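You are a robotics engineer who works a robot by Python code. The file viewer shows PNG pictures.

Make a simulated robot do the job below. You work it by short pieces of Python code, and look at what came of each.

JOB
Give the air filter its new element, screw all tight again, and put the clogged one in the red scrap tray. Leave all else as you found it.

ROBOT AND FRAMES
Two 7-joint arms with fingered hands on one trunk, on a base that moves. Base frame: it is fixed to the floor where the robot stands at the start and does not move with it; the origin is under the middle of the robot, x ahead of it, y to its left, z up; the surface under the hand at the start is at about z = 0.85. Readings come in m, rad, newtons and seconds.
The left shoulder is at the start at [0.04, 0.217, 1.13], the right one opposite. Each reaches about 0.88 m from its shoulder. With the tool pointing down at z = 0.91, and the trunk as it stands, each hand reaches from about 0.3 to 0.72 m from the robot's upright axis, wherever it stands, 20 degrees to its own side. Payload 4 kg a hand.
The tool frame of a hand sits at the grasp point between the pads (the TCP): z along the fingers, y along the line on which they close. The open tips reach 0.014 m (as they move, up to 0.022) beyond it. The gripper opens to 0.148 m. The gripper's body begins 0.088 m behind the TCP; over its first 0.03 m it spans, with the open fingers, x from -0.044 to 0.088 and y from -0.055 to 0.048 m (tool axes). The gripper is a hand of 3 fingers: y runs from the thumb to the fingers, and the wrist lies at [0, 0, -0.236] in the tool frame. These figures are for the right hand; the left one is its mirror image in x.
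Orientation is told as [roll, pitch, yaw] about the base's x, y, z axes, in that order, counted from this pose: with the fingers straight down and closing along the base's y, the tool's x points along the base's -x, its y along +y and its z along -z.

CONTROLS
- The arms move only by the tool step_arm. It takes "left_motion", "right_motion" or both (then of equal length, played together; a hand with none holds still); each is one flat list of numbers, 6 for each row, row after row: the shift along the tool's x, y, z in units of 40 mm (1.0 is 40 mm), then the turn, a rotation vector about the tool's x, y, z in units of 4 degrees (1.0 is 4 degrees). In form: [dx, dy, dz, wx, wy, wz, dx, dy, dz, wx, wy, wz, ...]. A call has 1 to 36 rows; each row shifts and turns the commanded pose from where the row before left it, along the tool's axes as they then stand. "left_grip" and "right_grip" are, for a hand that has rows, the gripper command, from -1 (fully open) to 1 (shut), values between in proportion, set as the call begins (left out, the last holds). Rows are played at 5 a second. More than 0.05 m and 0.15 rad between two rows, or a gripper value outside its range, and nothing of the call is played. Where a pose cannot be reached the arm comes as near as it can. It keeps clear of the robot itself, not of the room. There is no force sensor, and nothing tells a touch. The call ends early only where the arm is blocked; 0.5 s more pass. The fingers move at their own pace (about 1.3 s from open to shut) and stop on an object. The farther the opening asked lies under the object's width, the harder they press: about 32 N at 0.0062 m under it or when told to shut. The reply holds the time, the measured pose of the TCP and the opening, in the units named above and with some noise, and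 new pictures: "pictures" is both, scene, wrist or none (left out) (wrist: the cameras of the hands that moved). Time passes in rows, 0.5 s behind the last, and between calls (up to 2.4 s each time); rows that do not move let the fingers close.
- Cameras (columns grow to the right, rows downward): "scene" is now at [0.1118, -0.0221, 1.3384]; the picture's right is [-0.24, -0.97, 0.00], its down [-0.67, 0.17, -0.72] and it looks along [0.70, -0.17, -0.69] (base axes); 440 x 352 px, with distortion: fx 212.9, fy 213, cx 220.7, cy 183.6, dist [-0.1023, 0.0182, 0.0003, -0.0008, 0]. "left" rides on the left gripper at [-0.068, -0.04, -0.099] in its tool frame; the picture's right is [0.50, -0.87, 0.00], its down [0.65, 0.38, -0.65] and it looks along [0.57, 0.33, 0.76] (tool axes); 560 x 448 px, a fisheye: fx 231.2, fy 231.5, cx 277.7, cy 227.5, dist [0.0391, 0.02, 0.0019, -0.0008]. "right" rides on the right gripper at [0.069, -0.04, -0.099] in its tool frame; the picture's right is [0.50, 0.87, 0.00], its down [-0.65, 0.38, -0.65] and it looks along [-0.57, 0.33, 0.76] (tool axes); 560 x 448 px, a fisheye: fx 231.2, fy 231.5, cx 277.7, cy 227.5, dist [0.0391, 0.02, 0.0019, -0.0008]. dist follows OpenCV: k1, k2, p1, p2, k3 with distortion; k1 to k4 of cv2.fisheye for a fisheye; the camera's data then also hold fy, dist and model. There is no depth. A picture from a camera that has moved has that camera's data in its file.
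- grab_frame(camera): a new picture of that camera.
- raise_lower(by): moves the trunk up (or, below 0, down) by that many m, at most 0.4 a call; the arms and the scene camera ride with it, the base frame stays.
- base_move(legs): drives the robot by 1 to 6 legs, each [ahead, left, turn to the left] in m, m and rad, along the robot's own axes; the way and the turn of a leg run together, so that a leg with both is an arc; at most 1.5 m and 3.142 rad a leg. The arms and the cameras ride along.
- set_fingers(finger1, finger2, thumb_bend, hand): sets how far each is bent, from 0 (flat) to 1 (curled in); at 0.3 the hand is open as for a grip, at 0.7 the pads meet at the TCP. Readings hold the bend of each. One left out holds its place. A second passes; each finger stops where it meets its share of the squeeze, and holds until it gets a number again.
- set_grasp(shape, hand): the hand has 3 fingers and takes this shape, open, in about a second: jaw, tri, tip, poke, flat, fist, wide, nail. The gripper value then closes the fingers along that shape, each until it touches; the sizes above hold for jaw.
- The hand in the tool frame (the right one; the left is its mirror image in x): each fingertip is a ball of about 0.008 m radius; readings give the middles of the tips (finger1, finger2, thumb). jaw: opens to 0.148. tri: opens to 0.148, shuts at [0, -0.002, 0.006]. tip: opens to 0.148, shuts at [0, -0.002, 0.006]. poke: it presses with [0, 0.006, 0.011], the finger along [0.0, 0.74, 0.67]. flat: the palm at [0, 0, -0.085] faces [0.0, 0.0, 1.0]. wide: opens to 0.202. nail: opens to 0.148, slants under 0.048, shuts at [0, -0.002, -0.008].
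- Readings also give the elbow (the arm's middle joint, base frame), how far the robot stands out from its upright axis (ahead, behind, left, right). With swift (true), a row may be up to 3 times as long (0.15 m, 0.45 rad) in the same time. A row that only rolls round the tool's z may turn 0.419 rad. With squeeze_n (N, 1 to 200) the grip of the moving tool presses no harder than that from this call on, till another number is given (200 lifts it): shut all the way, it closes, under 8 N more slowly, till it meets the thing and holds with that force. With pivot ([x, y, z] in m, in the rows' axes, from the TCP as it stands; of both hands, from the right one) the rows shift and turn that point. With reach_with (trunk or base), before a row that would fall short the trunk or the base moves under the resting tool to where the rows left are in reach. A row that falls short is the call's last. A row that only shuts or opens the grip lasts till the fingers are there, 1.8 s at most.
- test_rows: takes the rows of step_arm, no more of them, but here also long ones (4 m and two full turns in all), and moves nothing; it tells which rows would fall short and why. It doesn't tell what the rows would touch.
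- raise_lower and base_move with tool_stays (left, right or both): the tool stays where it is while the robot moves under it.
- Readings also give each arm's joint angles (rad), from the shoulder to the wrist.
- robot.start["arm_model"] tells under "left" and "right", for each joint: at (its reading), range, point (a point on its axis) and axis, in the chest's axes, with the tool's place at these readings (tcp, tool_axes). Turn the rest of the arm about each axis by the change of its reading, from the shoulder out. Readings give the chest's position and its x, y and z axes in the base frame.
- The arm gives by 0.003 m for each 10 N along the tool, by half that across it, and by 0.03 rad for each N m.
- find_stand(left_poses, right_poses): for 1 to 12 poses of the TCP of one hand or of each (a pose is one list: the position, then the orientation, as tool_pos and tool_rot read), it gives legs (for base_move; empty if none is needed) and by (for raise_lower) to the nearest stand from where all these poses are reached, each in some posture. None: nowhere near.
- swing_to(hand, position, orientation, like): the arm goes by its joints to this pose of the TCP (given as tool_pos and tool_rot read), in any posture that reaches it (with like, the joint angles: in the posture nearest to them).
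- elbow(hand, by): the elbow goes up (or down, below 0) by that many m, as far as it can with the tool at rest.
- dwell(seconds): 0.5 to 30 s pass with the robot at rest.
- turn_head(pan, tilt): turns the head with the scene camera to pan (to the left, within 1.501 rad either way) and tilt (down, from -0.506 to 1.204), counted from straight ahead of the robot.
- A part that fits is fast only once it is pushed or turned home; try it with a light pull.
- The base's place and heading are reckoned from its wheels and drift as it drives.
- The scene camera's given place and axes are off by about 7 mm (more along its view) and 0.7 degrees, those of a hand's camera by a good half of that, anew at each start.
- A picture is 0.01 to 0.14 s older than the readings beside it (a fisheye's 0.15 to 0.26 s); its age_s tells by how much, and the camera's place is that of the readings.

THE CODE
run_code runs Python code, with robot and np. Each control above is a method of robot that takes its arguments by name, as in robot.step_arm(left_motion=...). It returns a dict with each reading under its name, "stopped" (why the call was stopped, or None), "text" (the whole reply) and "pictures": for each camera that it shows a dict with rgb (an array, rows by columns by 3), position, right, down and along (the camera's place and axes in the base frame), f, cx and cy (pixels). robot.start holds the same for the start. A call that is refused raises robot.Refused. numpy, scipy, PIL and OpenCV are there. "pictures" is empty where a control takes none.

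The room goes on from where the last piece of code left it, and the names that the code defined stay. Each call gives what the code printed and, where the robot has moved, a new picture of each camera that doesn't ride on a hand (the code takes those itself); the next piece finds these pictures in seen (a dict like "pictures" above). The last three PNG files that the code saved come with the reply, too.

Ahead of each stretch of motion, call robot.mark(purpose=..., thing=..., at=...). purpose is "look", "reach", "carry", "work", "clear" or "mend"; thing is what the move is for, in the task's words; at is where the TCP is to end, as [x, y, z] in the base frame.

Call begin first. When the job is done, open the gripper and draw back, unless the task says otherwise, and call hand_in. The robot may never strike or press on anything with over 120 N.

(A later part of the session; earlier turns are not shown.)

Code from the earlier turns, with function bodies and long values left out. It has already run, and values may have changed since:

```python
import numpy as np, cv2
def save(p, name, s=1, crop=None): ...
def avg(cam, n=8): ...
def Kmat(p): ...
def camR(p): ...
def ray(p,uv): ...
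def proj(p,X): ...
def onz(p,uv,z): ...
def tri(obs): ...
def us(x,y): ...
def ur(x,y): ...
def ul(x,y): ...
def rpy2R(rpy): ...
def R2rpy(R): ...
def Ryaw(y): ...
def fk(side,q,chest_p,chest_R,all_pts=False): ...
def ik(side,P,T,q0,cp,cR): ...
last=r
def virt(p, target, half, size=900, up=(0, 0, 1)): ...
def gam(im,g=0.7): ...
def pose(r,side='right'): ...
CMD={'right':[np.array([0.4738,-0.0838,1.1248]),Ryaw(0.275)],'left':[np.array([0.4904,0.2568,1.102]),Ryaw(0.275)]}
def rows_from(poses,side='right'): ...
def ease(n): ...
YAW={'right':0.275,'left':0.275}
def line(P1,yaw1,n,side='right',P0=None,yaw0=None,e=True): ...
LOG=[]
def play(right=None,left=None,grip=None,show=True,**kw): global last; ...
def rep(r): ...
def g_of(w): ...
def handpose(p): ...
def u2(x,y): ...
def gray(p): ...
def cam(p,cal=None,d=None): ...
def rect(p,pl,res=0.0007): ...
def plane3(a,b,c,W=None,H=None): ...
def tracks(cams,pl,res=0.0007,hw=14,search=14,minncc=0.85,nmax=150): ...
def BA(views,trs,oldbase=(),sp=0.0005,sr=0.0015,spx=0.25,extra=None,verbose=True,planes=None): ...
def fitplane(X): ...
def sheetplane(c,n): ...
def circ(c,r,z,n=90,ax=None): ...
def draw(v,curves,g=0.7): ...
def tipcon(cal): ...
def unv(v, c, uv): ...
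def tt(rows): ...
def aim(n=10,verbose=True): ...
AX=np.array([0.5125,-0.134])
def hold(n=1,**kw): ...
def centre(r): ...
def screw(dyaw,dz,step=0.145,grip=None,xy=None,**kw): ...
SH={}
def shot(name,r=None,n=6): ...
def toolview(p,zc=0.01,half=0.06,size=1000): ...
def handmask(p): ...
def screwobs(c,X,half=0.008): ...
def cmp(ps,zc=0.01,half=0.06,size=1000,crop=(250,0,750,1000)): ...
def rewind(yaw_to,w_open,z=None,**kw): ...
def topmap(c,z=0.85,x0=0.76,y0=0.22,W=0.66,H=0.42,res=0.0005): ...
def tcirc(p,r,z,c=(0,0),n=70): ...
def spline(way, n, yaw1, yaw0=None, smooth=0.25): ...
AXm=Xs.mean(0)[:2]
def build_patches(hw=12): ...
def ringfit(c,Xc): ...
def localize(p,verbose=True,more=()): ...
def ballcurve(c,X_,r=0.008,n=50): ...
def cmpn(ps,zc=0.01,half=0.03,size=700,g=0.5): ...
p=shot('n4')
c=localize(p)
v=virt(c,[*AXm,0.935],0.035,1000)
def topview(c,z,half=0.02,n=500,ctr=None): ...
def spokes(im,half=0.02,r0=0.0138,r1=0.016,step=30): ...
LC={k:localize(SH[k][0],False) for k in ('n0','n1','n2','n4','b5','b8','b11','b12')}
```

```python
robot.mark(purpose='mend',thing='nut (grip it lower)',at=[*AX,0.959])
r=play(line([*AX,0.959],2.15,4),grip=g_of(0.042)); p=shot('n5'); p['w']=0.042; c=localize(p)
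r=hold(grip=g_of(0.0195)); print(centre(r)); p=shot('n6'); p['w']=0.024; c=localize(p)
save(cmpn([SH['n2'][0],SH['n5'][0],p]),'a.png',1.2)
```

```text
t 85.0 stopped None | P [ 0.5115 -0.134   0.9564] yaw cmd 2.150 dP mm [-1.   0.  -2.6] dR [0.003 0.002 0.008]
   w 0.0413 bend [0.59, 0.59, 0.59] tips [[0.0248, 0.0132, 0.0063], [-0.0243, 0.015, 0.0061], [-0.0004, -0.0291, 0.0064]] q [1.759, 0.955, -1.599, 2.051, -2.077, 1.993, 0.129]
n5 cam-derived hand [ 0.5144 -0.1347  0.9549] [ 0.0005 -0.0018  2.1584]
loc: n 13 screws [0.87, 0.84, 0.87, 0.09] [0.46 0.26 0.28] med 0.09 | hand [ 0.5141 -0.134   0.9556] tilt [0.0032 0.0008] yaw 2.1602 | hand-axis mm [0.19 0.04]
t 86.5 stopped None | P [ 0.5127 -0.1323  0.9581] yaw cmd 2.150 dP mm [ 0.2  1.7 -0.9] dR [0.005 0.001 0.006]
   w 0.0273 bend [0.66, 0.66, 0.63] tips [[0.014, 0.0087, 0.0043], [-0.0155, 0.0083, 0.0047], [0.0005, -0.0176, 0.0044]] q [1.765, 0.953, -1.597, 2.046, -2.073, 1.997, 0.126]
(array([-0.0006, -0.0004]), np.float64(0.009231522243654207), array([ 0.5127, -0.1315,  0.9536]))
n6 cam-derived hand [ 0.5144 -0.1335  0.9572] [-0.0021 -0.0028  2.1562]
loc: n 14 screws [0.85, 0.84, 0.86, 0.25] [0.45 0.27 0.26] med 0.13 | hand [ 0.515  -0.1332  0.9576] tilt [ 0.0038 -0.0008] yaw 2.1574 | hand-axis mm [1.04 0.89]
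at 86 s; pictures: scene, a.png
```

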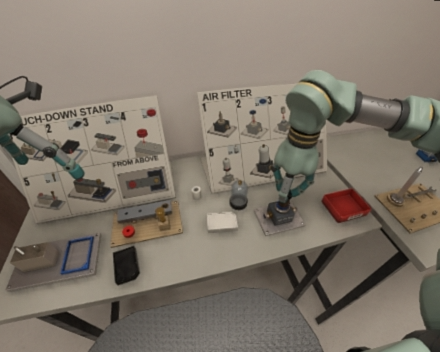

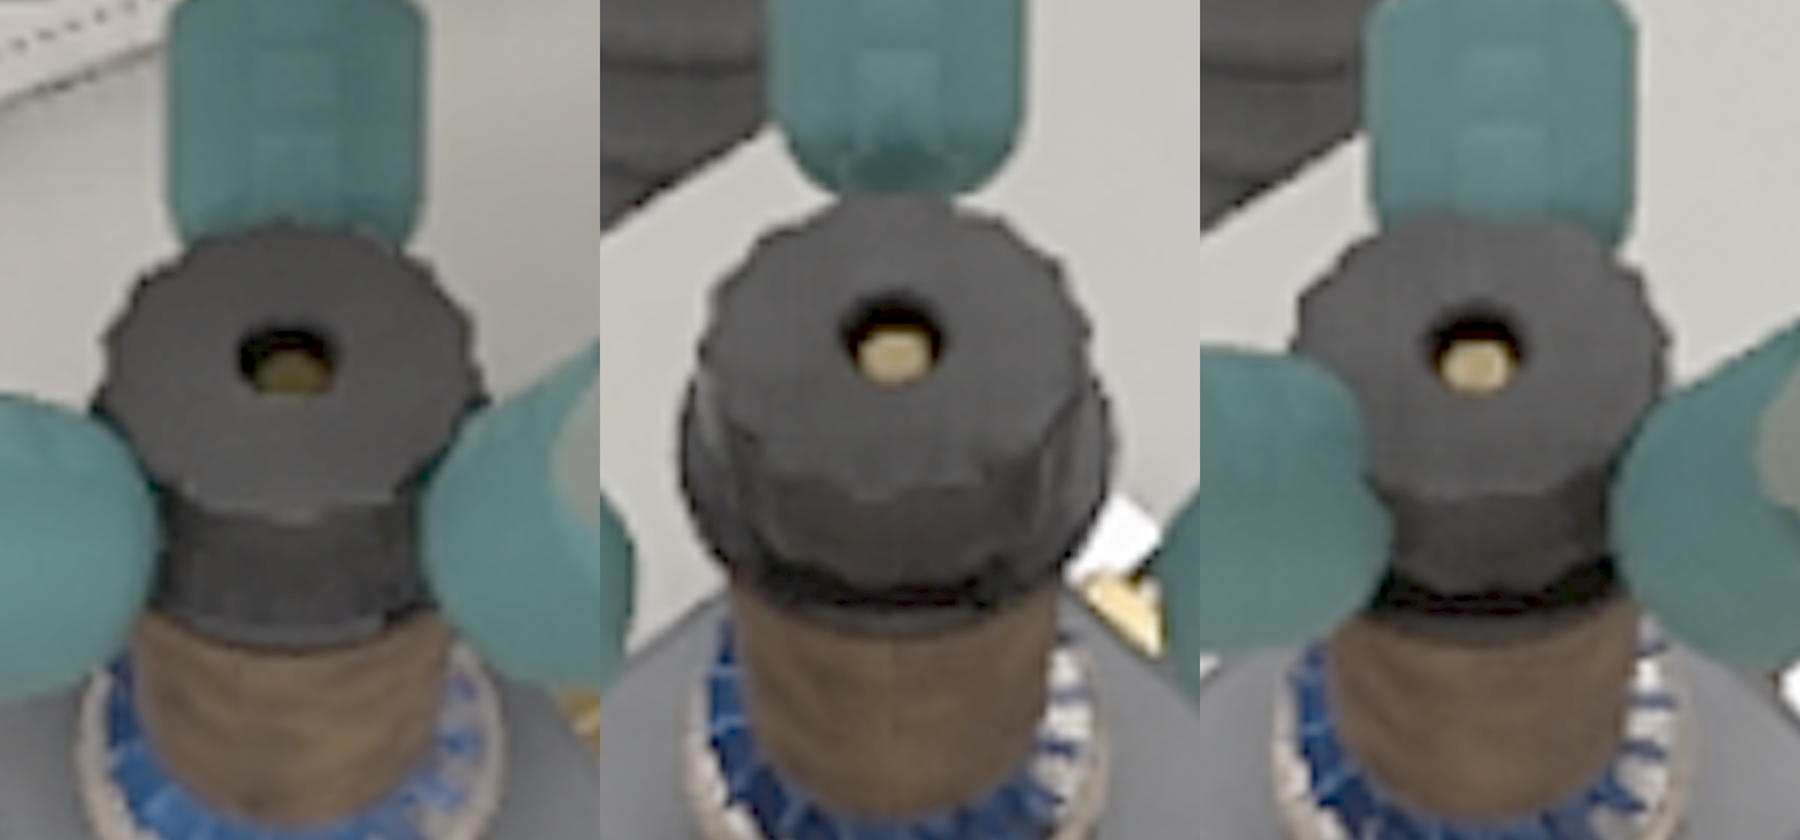

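```python
def polar(r):
    t=np.array(r['right_fingertips']); nom=np.radians([30,150,270]); out=[]
    for q,a in zip(t,nom):
        out.append((round((q[0]*np.cos(a)+q[1]*np.sin(a))*1000,1),round((-q[0]*np.sin(a)+q[1]*np.cos(a))*1000,1),round(q[2]*1000,1)))
    return [tuple(map(float,o)) for o in out]
print(polar(last))
robot.mark(purpose='work',thing='unscrew the nut',at=[*AX,0.959])
r=screw(0.29,0.0); print(polar(r)); p=shot('n7'); p['w']=0.024; c=localize(p)
save(cmpn([SH['n6'][0],p]),'a.png',1.4)
LC['n6']=localize(SH['n6'][0],False); LC['n7']=c; LC['n5']=localize(SH['n5'][0],False)
save(np.hstack([spokes(topview(LC[k],0.955)) for k in ('n5','n6','n7')]),'b.png')
```

```text
[(16.5, 0.5, 4.3), (17.6, 0.6, 4.7), (17.6, 0.5, 4.4)]
t 87.6 stopped None | P [ 0.5151 -0.1335  0.9592] yaw cmd 2.440 dP mm [2.6 0.5 0.2] dR [ 0.003 -0.005  0.001]
   w 0.0265 bend [0.67, 0.65, 0.63] tips [[0.0103, 0.012, 0.0041], [-0.0186, 0.0055, 0.0035], [0.0005, -0.0176, 0.0044]] q [1.791, 0.953, -1.632, 2.049, -2.058, 1.97, -0.147]
[(14.9, 5.2, 4.1), (18.9, 4.5, 3.5), (17.6, 0.5, 4.4)]
n7 cam-derived hand [ 0.515  -0.1337  0.9578] [-0.006   0.0019  2.4414]
loc: n 6 screws [0.85, 0.88, 0.83] [0.49 0.06 0.21] med 0.1 | hand [ 0.5162 -0.1339  0.9573] tilt [ 0.0046 -0.0052] yaw 2.4354 | hand-axis mm [2.27 0.2 ]
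at 88 s; pictures: scene, a.png, b.png
```

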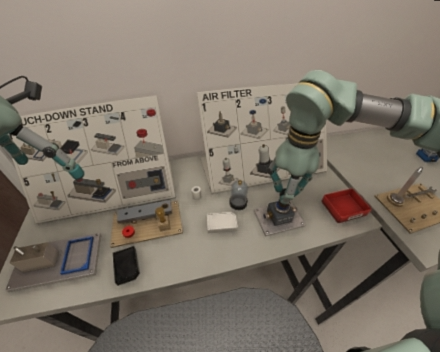

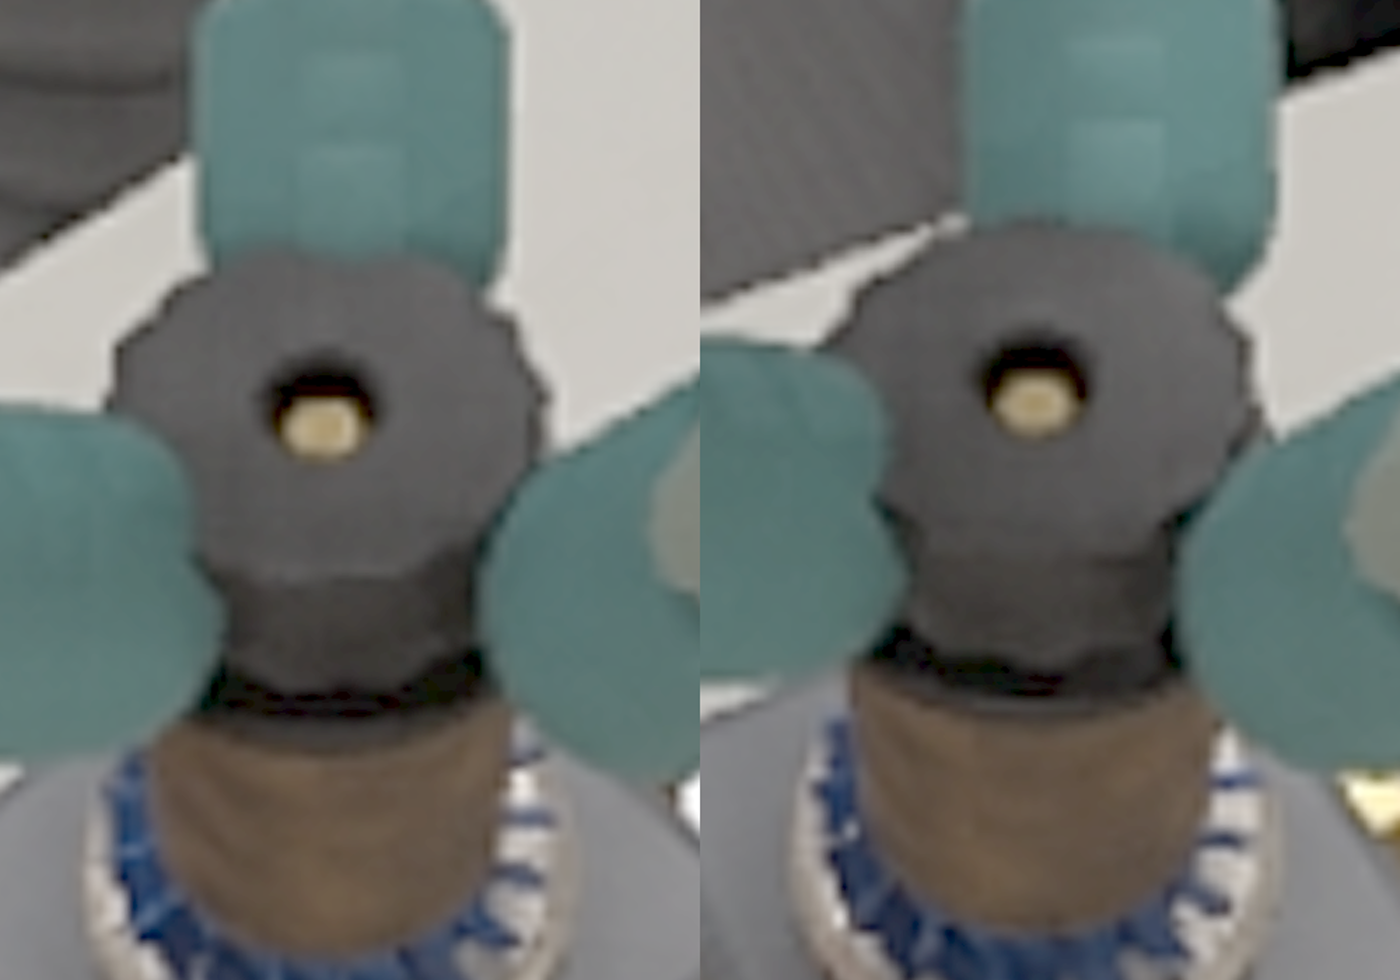

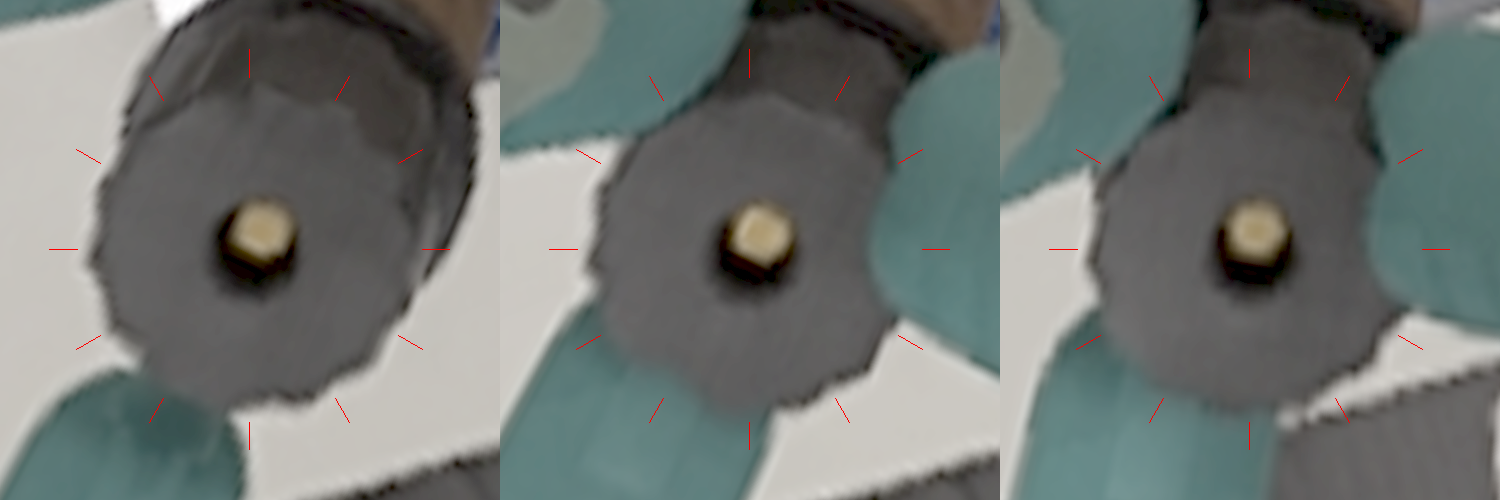

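```python
def tang(y): return np.array([np.cos(y),np.sin(y)])  # anticlockwise tangent at the thumb
y=YAW['right']+0.145
pl=line([*(AX+0.004*tang(y)),0.957],y,3,e=False)
r=play(pl); print(polar(r)); p=shot('n8'); p['w']=0.024; c=localize(p); LC['n8']=c
save(cmpn([SH['n7'][0],p]),'a.png',1.4)
save(np.hstack([spokes(topview(LC[k],0.955)) for k in ('n5','n7','n8')]),'b.png')
```

```text
t 88.6 stopped None | P [ 0.5135 -0.1326  0.9592] yaw cmd 2.585 dP mm [ 4.4 -0.7  2.2] dR [-0.003 -0.012  0.002]
   w 0.0261 bend [0.67, 0.66, 0.63] tips [[0.0105, 0.0137, 0.0035], [-0.018, 0.0017, 0.0044], [0.0005, -0.0176, 0.0044]] q [1.803, 0.948, -1.648, 2.061, -2.056, 1.96, -0.271]
[(15.9, 6.6, 3.5), (16.4, 7.5, 4.4), (17.6, 0.5, 4.4)]
n8 cam-derived hand [ 0.513  -0.1332  0.9581] [-0.0053  0.0127  2.587 ]
loc: n 2 screws [0.86, 0.88, 0.84] [0.34 0.04 0.25] med 0.25 | hand [ 0.5147 -0.1326  0.9573] tilt [-0.0008 -0.0137] yaw 2.5792 | hand-axis mm [0.74 1.49]
at 89 s; pictures: scene, a.png, b.png
```

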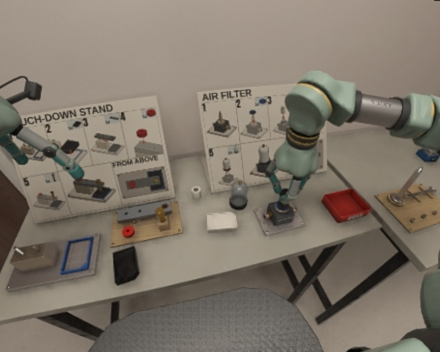

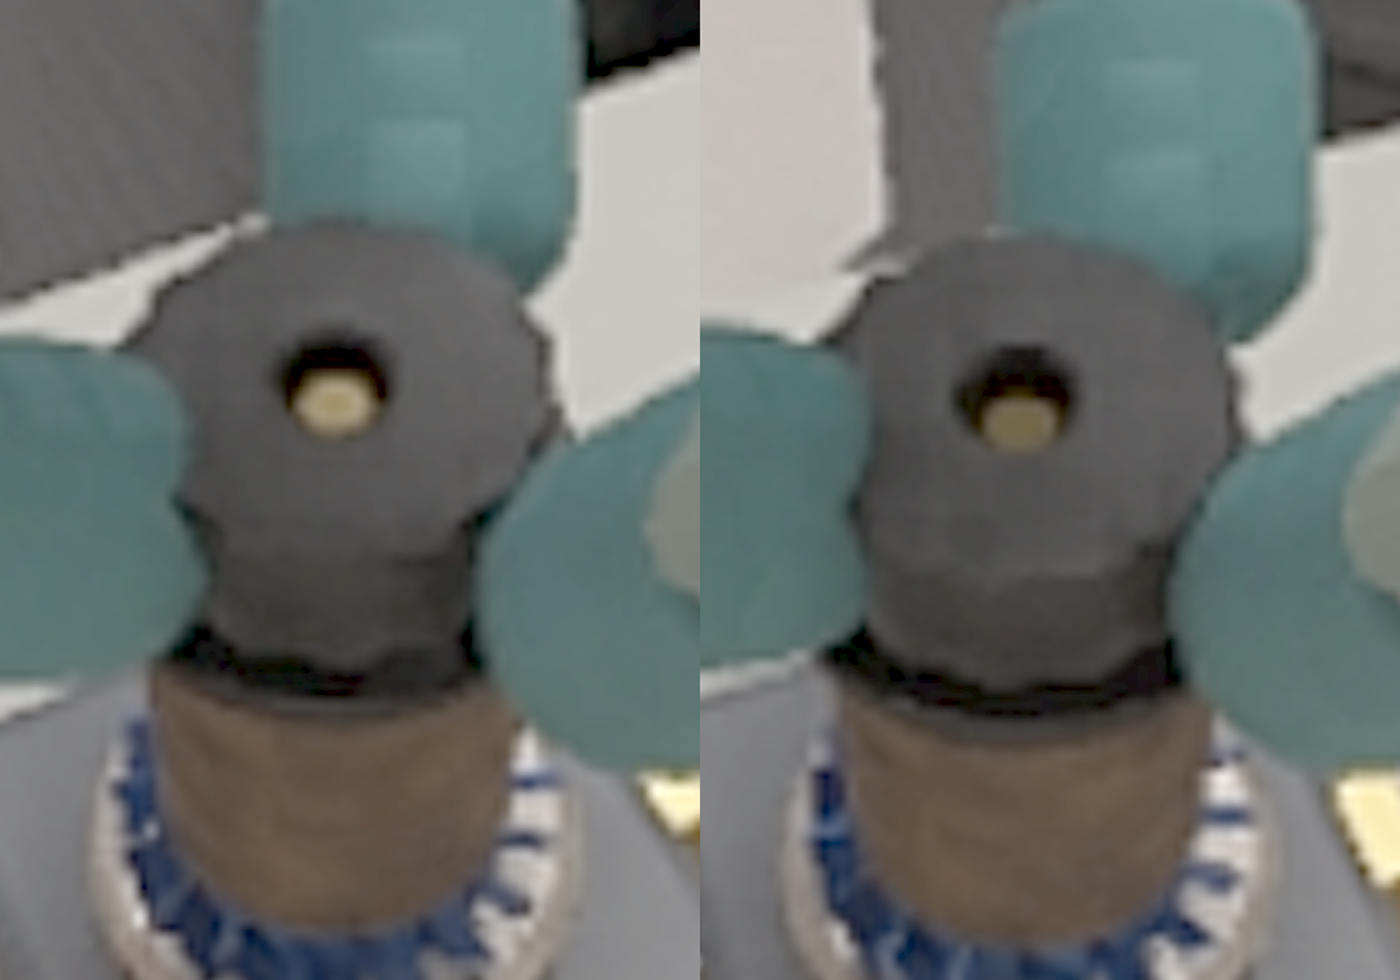

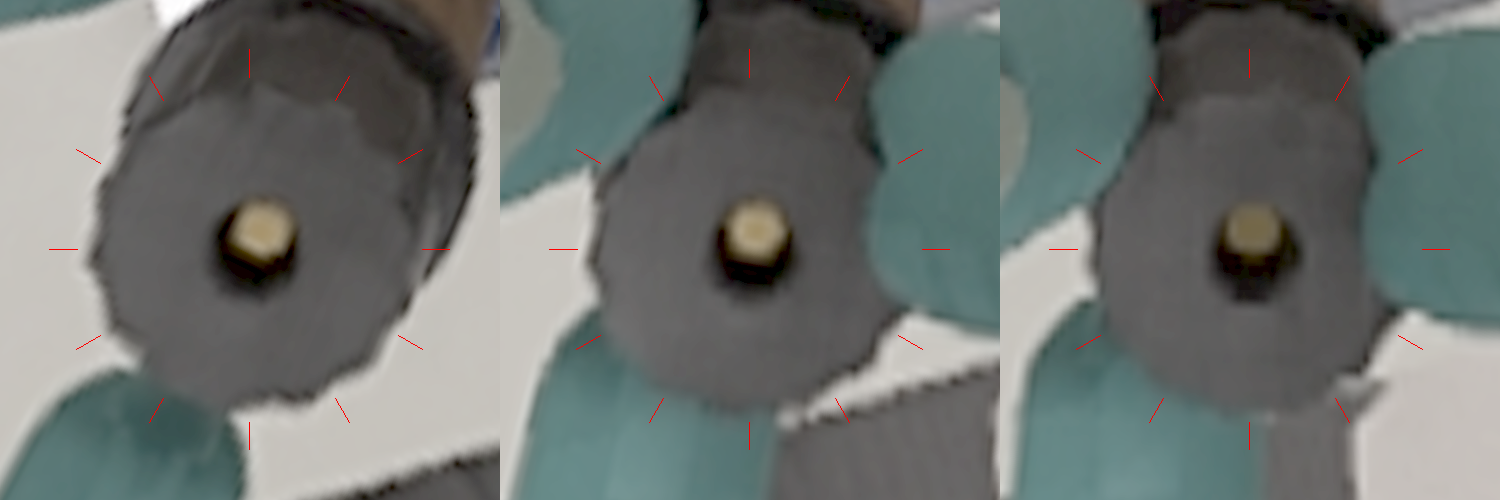

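```python
robot.mark(purpose='work',thing='break the nut loose with the thumb',at=[*AX,0.957])
r=robot.set_fingers(finger1=0.56,finger2=0.56,hand='right'); last=r; rep(r); print(polar(r))
def radial(y): return np.array([np.sin(y),-np.cos(y)])  # from the axis out to the thumb
def forces(r,c=None):
    y=YAW['right']; P,T=pose(r); d=(P-CMD['right'][0])*1000
    tip=P+T@np.array(r['right_fingertips'][2]); e=tip[:2]-AX; R=np.linalg.norm(e); n=e/R; t=np.array([-n[1],n[0]])
    print('   thumb R %.1f ang %.3f z %.4f | give: normal %.1f tang %.1f z %.1f mm'%(R*1000,np.arctan2(e[1],e[0]),tip[2],d[:2]@n,d[:2]@t,d[2]))
forces(r)
p=shot('n9'); p['w']=0.04; c=localize(p); LC['n9']=c
save(cmpn([SH['n8'][0],p]),'a.png',1.4)
save(np.hstack([spokes(topview(LC[k],0.955)) for k in ('n5','n8','n9')]),'b.png')
```

```text
t 90.1 stopped None | P [ 0.5146 -0.1242  0.9549] yaw cmd 2.585 dP mm [ 5.5  7.7 -2.1] dR [ 0.004 -0.012  0.012]
   w 0.0254 bend [0.57, 0.56, 0.66] tips [[0.0262, 0.0214, 0.0043], [-0.0295, 0.0178, 0.0057], [0.0004, -0.009, -0.0013]] q [1.792, 0.944, -1.644, 2.063, -2.054, 1.943, -0.269]
[(33.4, 5.4, 4.3), (34.4, -0.7, 5.7), (9.0, 0.4, -1.3)]
   thumb R 18.7 ang 1.182 z 0.9563 | give: normal 9.2 tang -2.2 z -2.1 mm
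n9 cam-derived hand [ 0.5154 -0.1254  0.9549] [-0.0107  0.0109  2.5988]
loc: n 4 screws [0.85, 0.88, 0.41] [0.27 0.29] med 0.23 | hand [ 0.5161 -0.1251  0.9542] tilt [ 0.0052 -0.0144] yaw 2.5998 | hand-axis mm [2.13 8.96]
at 90 s; pictures: scene, a.png, b.png
```

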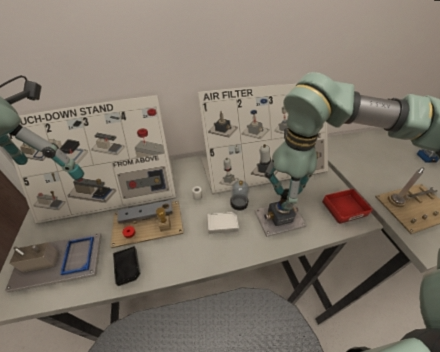

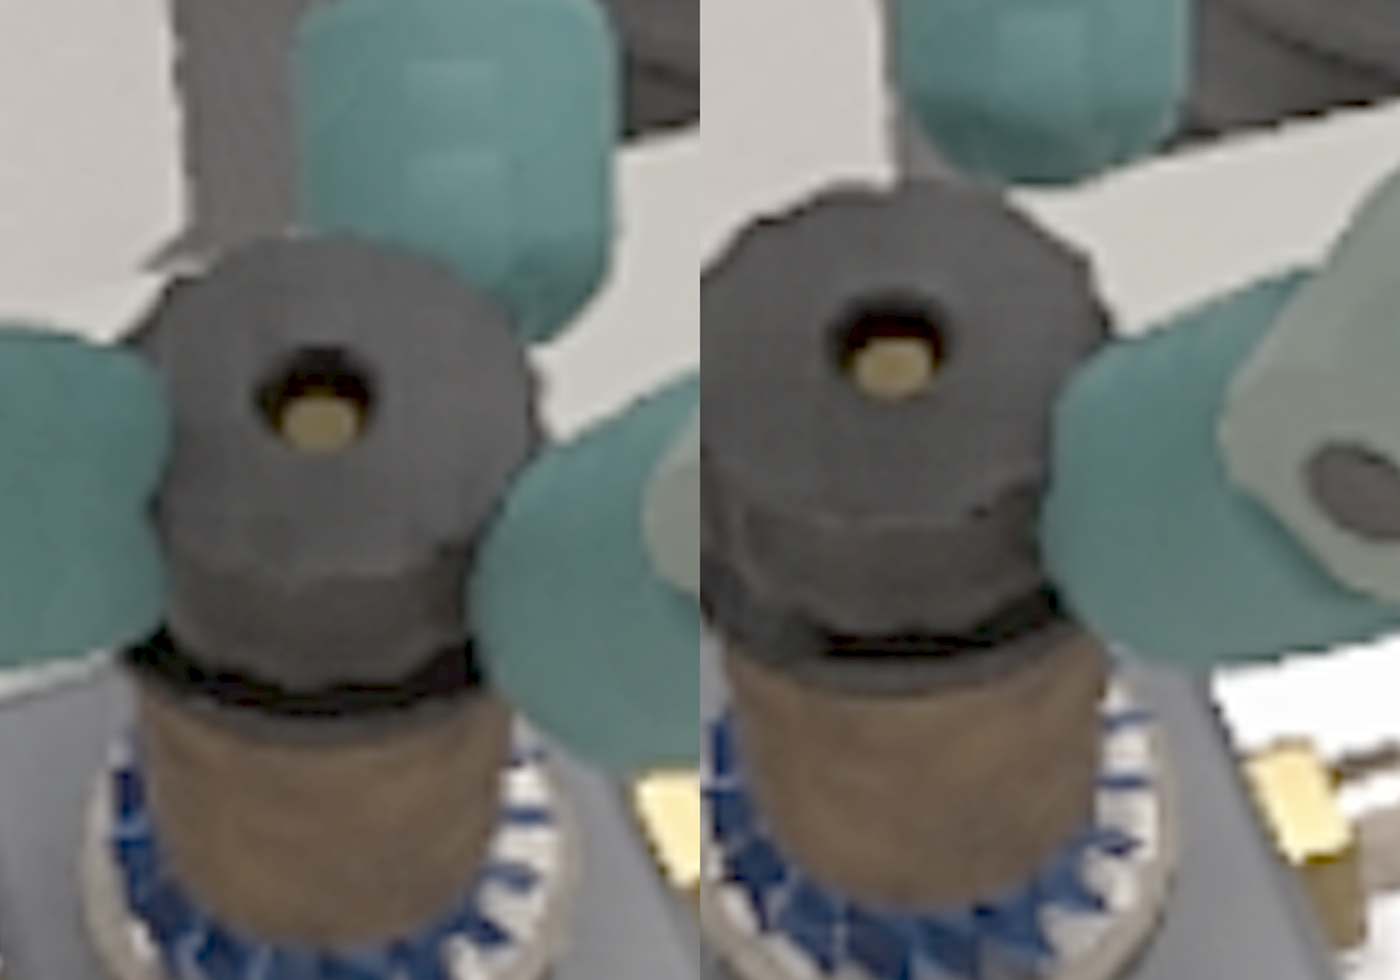

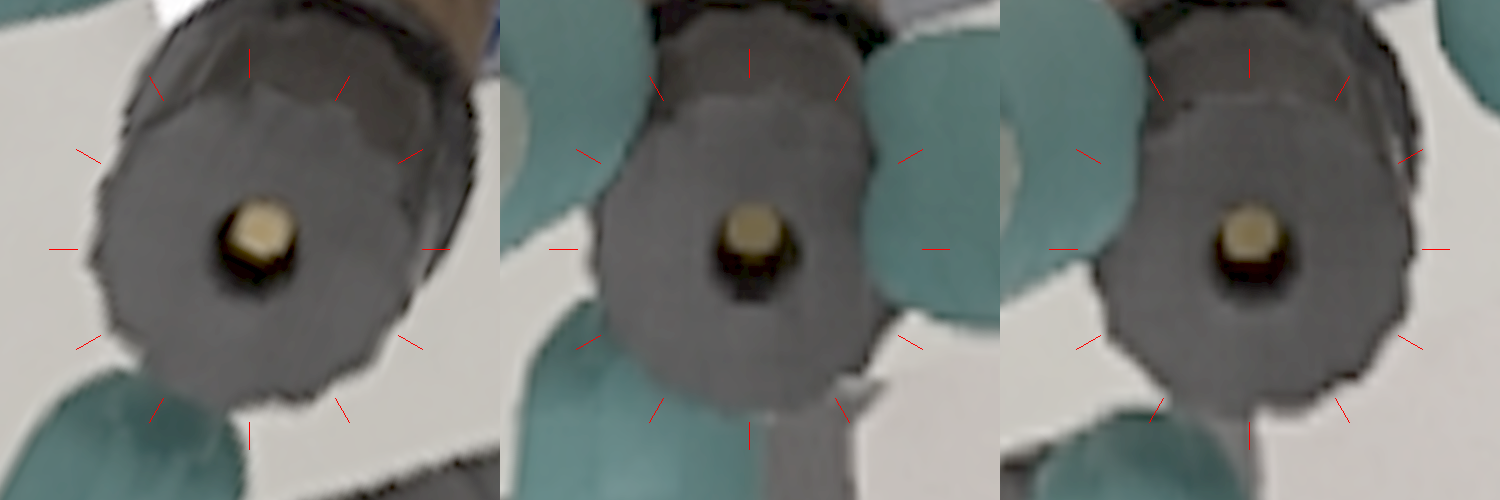

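```python
def outline(c,z=0.955,ctr=None):
    ctr=AXm if ctr is None else ctr
    ang=np.radians(np.arange(0,360,1.0)); rr=np.arange(0.0095,0.017,0.00005)
    G=np.stack([ctr[0]+rr[None]*np.cos(ang)[:,None],ctr[1]+rr[None]*np.sin(ang)[:,None],np.full((360,len(rr)),z)],-1)
    uv=proj(c,G.reshape(-1,3)).reshape(360,len(rr),2).astype(np.float32)
    return cv2.remap(c['rgb'],uv[...,0],uv[...,1],cv2.INTER_CUBIC)
ims=[]
for k in ('n0','n1','n4','n5','n9'):
    im=gam(outline(LC[k]),0.5).transpose(1,0,2)[::-1]; im=cv2.resize(np.ascontiguousarray(im),None,fx=4,fy=1.5).copy()
    for a in range(0,360,30): cv2.line(im,(a*4,0),(a*4,20),(255,0,0),1)
    cv2.putText(im,k,(5,215),0,0.7,(255,255,0),2); ims.append(im)
save(np.vstack(ims),'a.png')
```

```text
at 90 s; pictures: a.png
```

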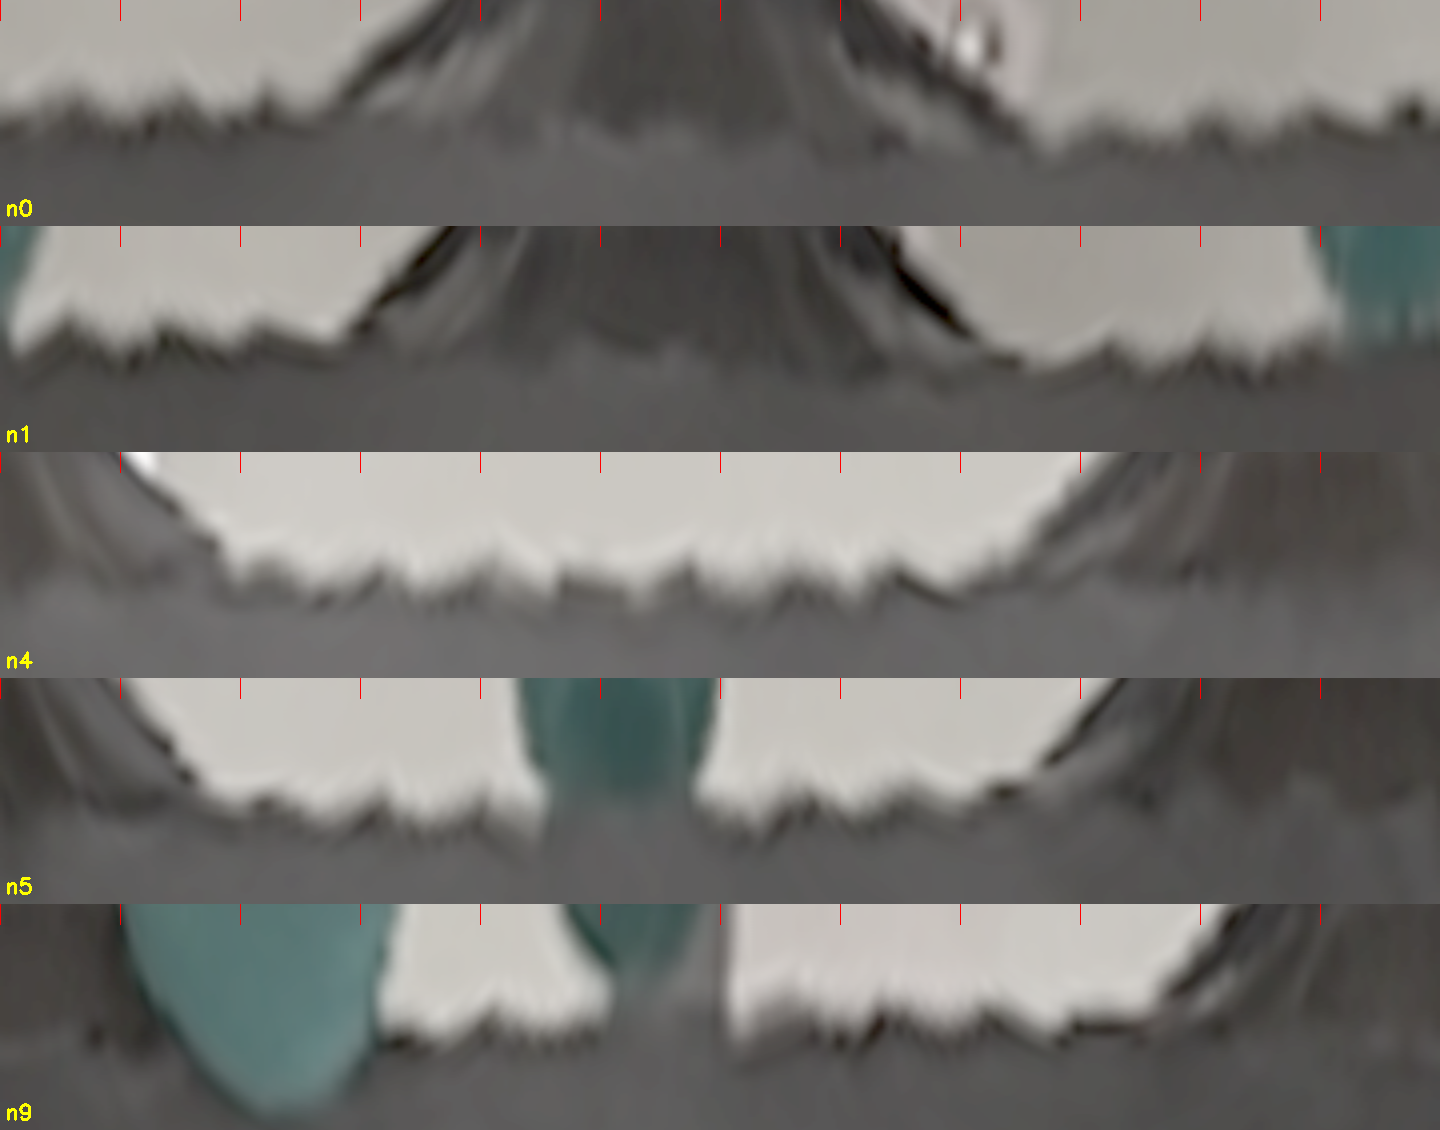

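```python
print(last['chest position'],last['chest axes'])
robot.mark(purpose='mend',thing='nut (set the thumb lower on the knurl)',at=[*AX,0.9597])
r=robot.set_fingers(finger1=0.52,finger2=0.52,thumb_bend=0.58,hand='right'); last=r; rep(r); print(polar(r)); forces(r)
y=YAW['right']
def lean(l,y,z=0.9597,t=0.0): return (np.array([*(AX-l*radial(y)+t*tang(y)),z]),y)
r=play([lean(0.002,y),lean(0.008,y),lean(0.013,y),lean(0.017,y)]); print(polar(r)); forces(r)
p=shot('n10'); p['w']=0.05; c=localize(p); LC['n10']=c
save(gam(virt(c,[*AXm,0.945],0.035,800)['rgb'],0.5),'a.png')
```

```text
[0.0371, 0.0066, 1.1296] [[0.9624, 0.2715, -0.007], [-0.2715, 0.9624, -0.0019], [0.0062, 0.0038, 1.0]]
t 91.4 stopped None | P [ 0.5088 -0.1315  0.9544] yaw cmd 2.585 dP mm [-0.3  0.4 -2.6] dR [-0.003 -0.003  0.009]
   w 0.0483 bend [0.52, 0.52, 0.57] tips [[0.0344, 0.0208, 0.0059], [-0.0349, 0.0214, 0.0058], [-0.0003, -0.0317, 0.0048]] q [1.792, 0.951, -1.648, 2.065, -2.051, 1.951, -0.272]
[(40.2, 0.8, 5.9), (40.9, -1.1, 5.8), (31.7, -0.3, 4.8)]
   thumb R 32.3 ang 1.171 z 0.9496 | give: normal 0.2 tang 0.4 z -2.6 mm
t 92.8 stopped None | P [ 0.5052 -0.1461  0.9596] yaw cmd 2.585 dP mm [ 1.7  2.3 -0.1] dR [ 0.004 -0.006  0.01 ]
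   w 0.0502 bend [0.52, 0.52, 0.57] tips [[0.0344, 0.0208, 0.0059], [-0.0349, 0.0214, 0.0058], [0.0, -0.0341, 0.0072]] q [1.812, 0.998, -1.649, 2.091, -2.047, 1.962, -0.3]
[(40.2, 0.8, 5.9), (40.9, -1.1, 5.8), (34.1, 0.0, 7.2)]
   thumb R 20.0 ang 1.021 z 0.9526 | give: normal 2.9 tang -0.2 z -0.1 mm
n10 cam-derived hand [ 0.5069 -0.1468  0.9596] [-0.0072  0.0027  2.5942]
loc: n 1 screws [0.88, 0.86, 0.84] [0.31 0.1  0.25] med 0.18 | hand [ 0.507  -0.1471  0.9576] tilt [ 0.0046 -0.0056] yaw 2.5968 | hand-axis mm [ -6.9  -13.08]
at 93 s; pictures: scene, a.png
```

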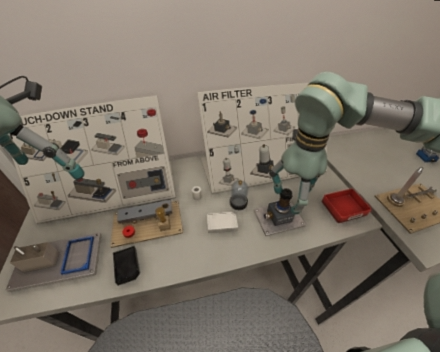

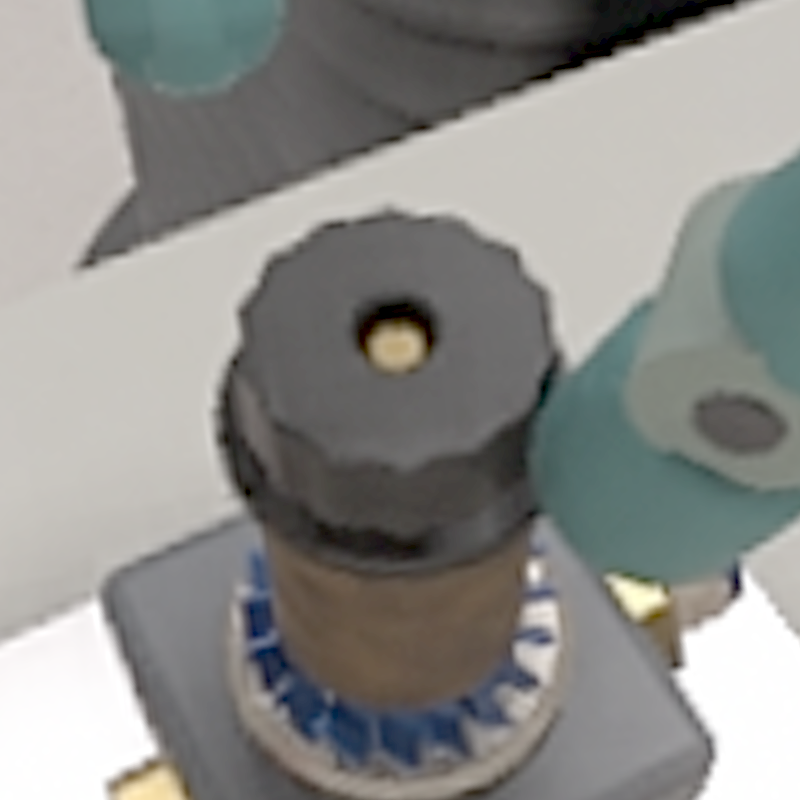

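```python
def ribs(keys):
    ims=[]
    for k in keys:
        im=gam(outline(LC[k]),0.5).transpose(1,0,2)[::-1]; im=cv2.resize(np.ascontiguousarray(im),None,fx=4,fy=1.5).copy()
        for a in range(0,360,30): cv2.line(im,(a*4,0),(a*4,20),(255,0,0),1)
        cv2.putText(im,k,(5,215),0,0.7,(255,255,0),2); ims.append(im)
    return np.vstack(ims)
robot.mark(purpose='work',thing='break the nut loose with the thumb',at=[*lean(0.027,y,0.9625,0.005)[0]])
r=play([lean(0.022,y,0.961),lean(0.027,y,0.9625),lean(0.027,y,0.9625,0.0025),lean(0.027,y,0.9625,0.005)]); print(polar(r)); forces(r); print(r['chest position'])
p=shot('n11'); p['w']=0.05; c=localize(p); LC['n11']=c
save(gam(virt(c,[*AXm,0.945],0.035,800)['rgb'],0.5),'a.png'); save(ribs(['n4','n10','n11']),'b.png')
```

```text
t 94.3 stopped None | P [ 0.5032 -0.1445  0.9613] yaw cmd 2.585 dP mm [ 9.2  9.8 -1.2] dR [ 0.006 -0.017  0.007]
   w 0.0488 bend [0.52, 0.52, 0.57] tips [[0.0344, 0.0208, 0.0059], [-0.0349, 0.0214, 0.0058], [-0.0001, -0.0318, 0.0057]] q [1.817, 1.016, -1.641, 2.128, -2.051, 1.96, -0.278]
[(40.2, 0.8, 5.9), (40.9, -1.1, 5.8), (31.8, -0.1, 5.7)]
   thumb R 18.2 ang 1.158 z 0.9560 | give: normal 12.7 tang -4.5 z -1.2 mm
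[0.0364, 0.009, 1.1277]
n11 cam-derived hand [ 0.5038 -0.1466  0.9607] [-0.0139  0.0132  2.594 ]
loc: n 1 screws [0.88, 0.87, 0.84] [0.5  0.13 0.3 ] med 0.22 | hand [ 0.5043 -0.1465  0.9599] tilt [ 0.0067 -0.0197] yaw 2.5962 | hand-axis mm [ -9.61 -12.46]
at 94 s; pictures: scene, a.png, b.png
```

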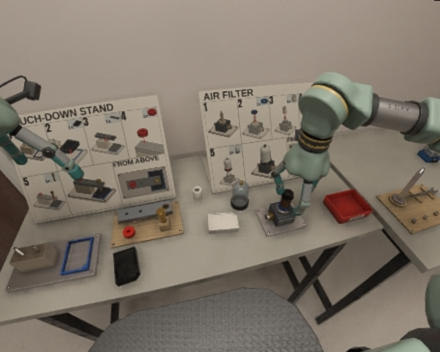

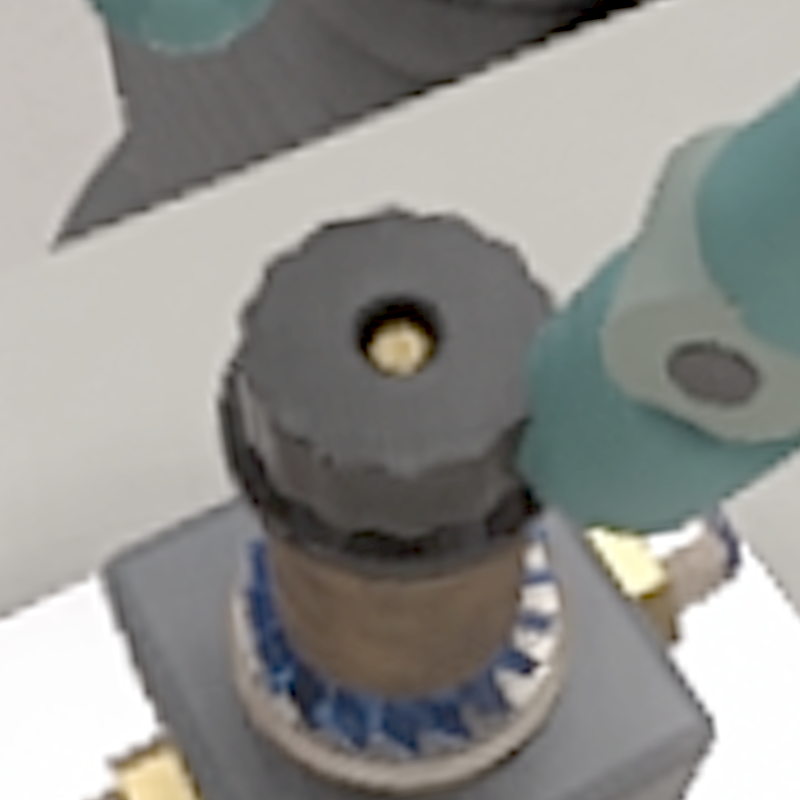

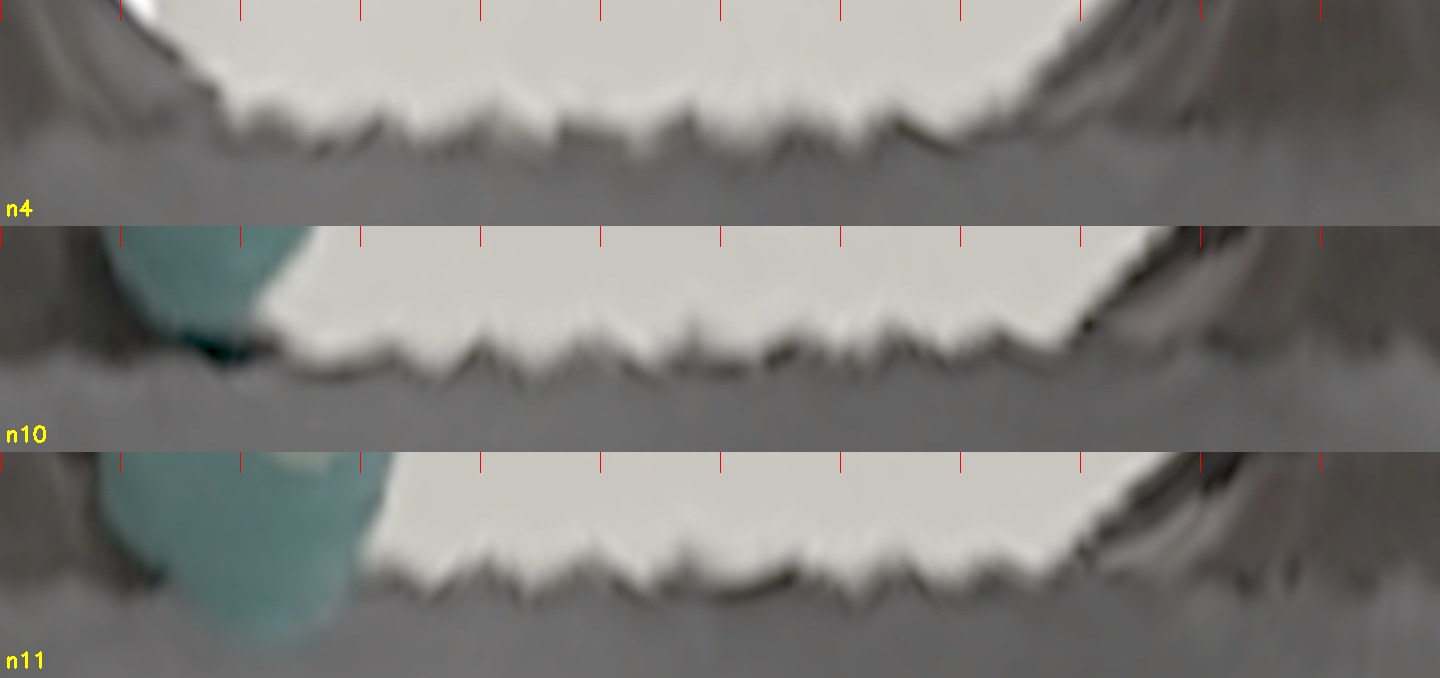

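```python
def push(N,Ft,down,n=3,dyaw=0.0):
    P,T=pose(last); tip=P+T@np.array(last['right_fingertips'][2]); e=tip[:2]-AX; nn=e/np.linalg.norm(e); t=np.array([-nn[1],nn[0]])
    tgt=np.r_[P[:2]-N*nn+Ft*t,P[2]+0.0023-down]
    print('cmd change mm',np.round((tgt-CMD['right'][0])*1000,1))
    r=play(line(tgt,YAW['right']+dyaw,n,e=False)); print(polar(r)); forces(r); return r
r=push(0.0105,0.0075,0.005)
p=shot('n12'); p['w']=0.05; c=localize(p); LC['n12']=c
save(gam(virt(c,[*AXm,0.945],0.035,800)['rgb'],0.5),'a.png'); save(ribs(['n10','n11','n12']),'b.png')
```

```text
cmd change mm [-1.9  3.2 -3.9]
t 95.6 stopped None | P [ 0.4956 -0.1441  0.9594] yaw cmd 2.585 dP mm [3.5 7.  0.8] dR [ 0.011 -0.015  0.014]
   w 0.0487 bend [0.52, 0.52, 0.58] tips [[0.0344, 0.0208, 0.0059], [-0.0349, 0.0214, 0.0058], [-0.0001, -0.0321, 0.0061]] q [1.806, 1.014, -1.635, 2.143, -2.047, 1.953, -0.264]
[(40.2, 0.8, 5.9), (40.9, -1.1, 5.8), (32.1, -0.1, 6.1)]
   thumb R 17.5 ang 1.589 z 0.9538 | give: normal 6.9 tang -3.6 z 0.8 mm
n12 cam-derived hand [ 0.4966 -0.1432  0.9584] [-0.0182  0.0092  2.6003]
loc: n 0 screws [0.15, 0.14, 0.16] [0.] med 0.0 | hand [ 0.4966 -0.1432  0.9584] tilt [ 0.0109 -0.0173] yaw 2.6003 | hand-axis mm [-17.29  -9.15]
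at 96 s; pictures: scene, a.png, b.png
```

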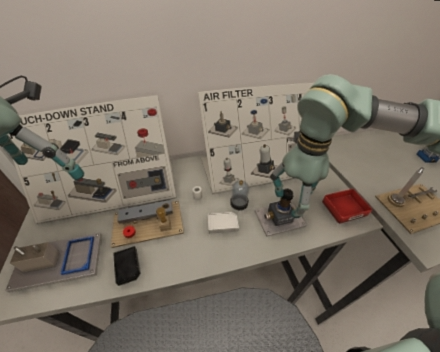

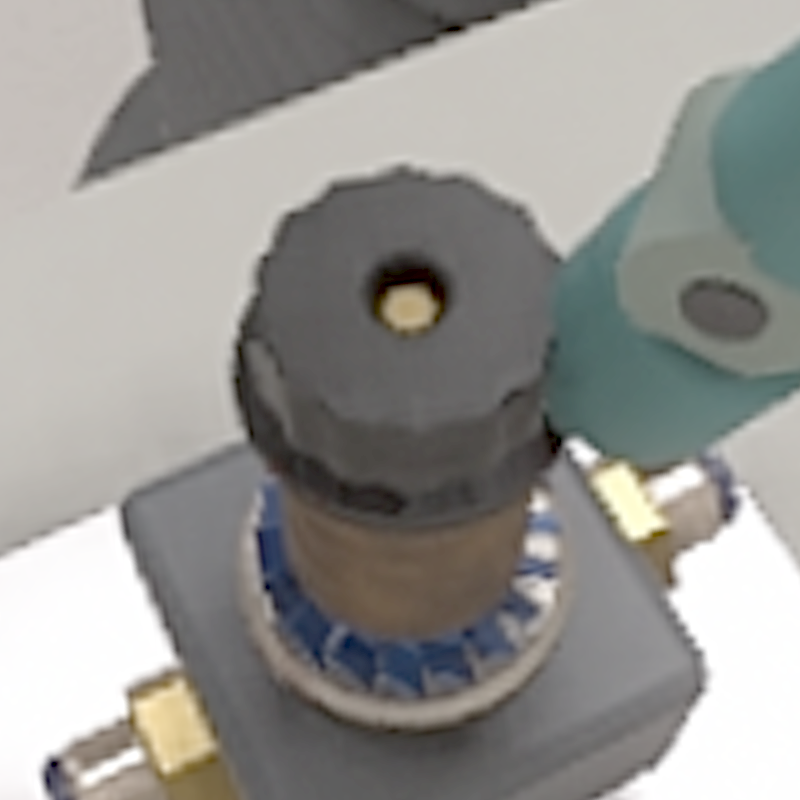

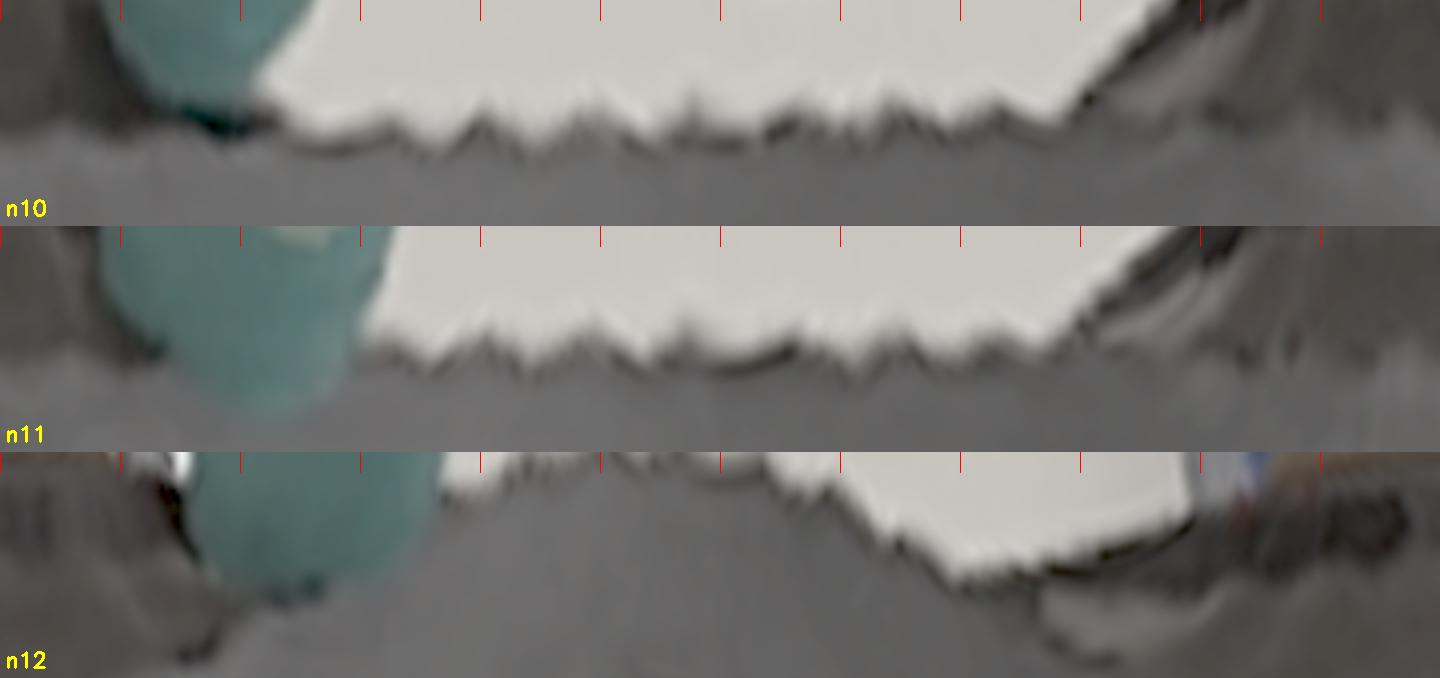

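```python
def ringfit(c,Xc,half=0.008):
    n=int(round(half*2/0.00025)); a=(np.arange(n)-(n-1)/2)*0.00025
    G=np.stack([Xc[0]-a[:,None]+0*a[None],Xc[1]-a[None]+0*a[:,None],np.full((n,n),Xc[2])],-1)
    uv=proj(c,G.reshape(-1,3)).reshape(n,n,2).astype(np.float32)
    g=cv2.remap(gray(c),uv[...,0],uv[...,1],cv2.INTER_CUBIC)
    yy,xx=np.mgrid[:41,:41]-20; rr=np.hypot(xx,yy)*0.25
    tp=(-np.exp(-((rr-2.7)/0.6)**2)).astype(np.float32); msk=((rr>1.9)&(rr<4.6)).astype(np.float32)
    cc=cv2.matchTemplate(g,tp,cv2.TM_CCOEFF_NORMED,mask=msk); cc=np.nan_to_num(cc,nan=0,posinf=0,neginf=0)
    cu=cv2.resize(cc,None,fx=5,fy=5,interpolation=cv2.INTER_CUBIC); k=np.unravel_index(cu.argmax(),cu.shape)
    y_,x_=(k[0]+.5)/5-.5+20-(n-1)/2,(k[1]+.5)/5-.5+20-(n-1)/2
    return proj(c,Xc+[-y_*0.00025,-x_*0.00025,0]),cu[k]
_rf=ringfit
ringfit=lambda c,Xc: _rf(c,Xc,0.014)
p=shot('n13'); p['w']=0.05
c=localize(p); LC['n13']=c
c=localize(SH['n12'][0]); LC['n12']=c
save(gam(virt(LC['n13'],[*AXm,0.945],0.035,800)['rgb'],0.5),'a.png'); save(ribs(['n10','n11','n12','n13']),'b.png')
```

```text
n13 cam-derived hand [ 0.4966 -0.1432  0.9584] [-0.0182  0.0092  2.6003]
loc: n 0 screws [0.88, 0.88, 0.84] [0.11 0.49 0.16] med 0.16 | hand [ 0.5009 -0.1446  0.9583] tilt [ 0.0101 -0.0218] yaw 2.5988 | hand-axis mm [-13.01 -10.58]
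loc: n 0 screws [0.88, 0.88, 0.84] [0.11 0.49 0.16] med 0.16 | hand [ 0.5009 -0.1446  0.9583] tilt [ 0.0101 -0.0218] yaw 2.5988 | hand-axis mm [-13.01 -10.58]
at 96 s; pictures: a.png, b.png
```

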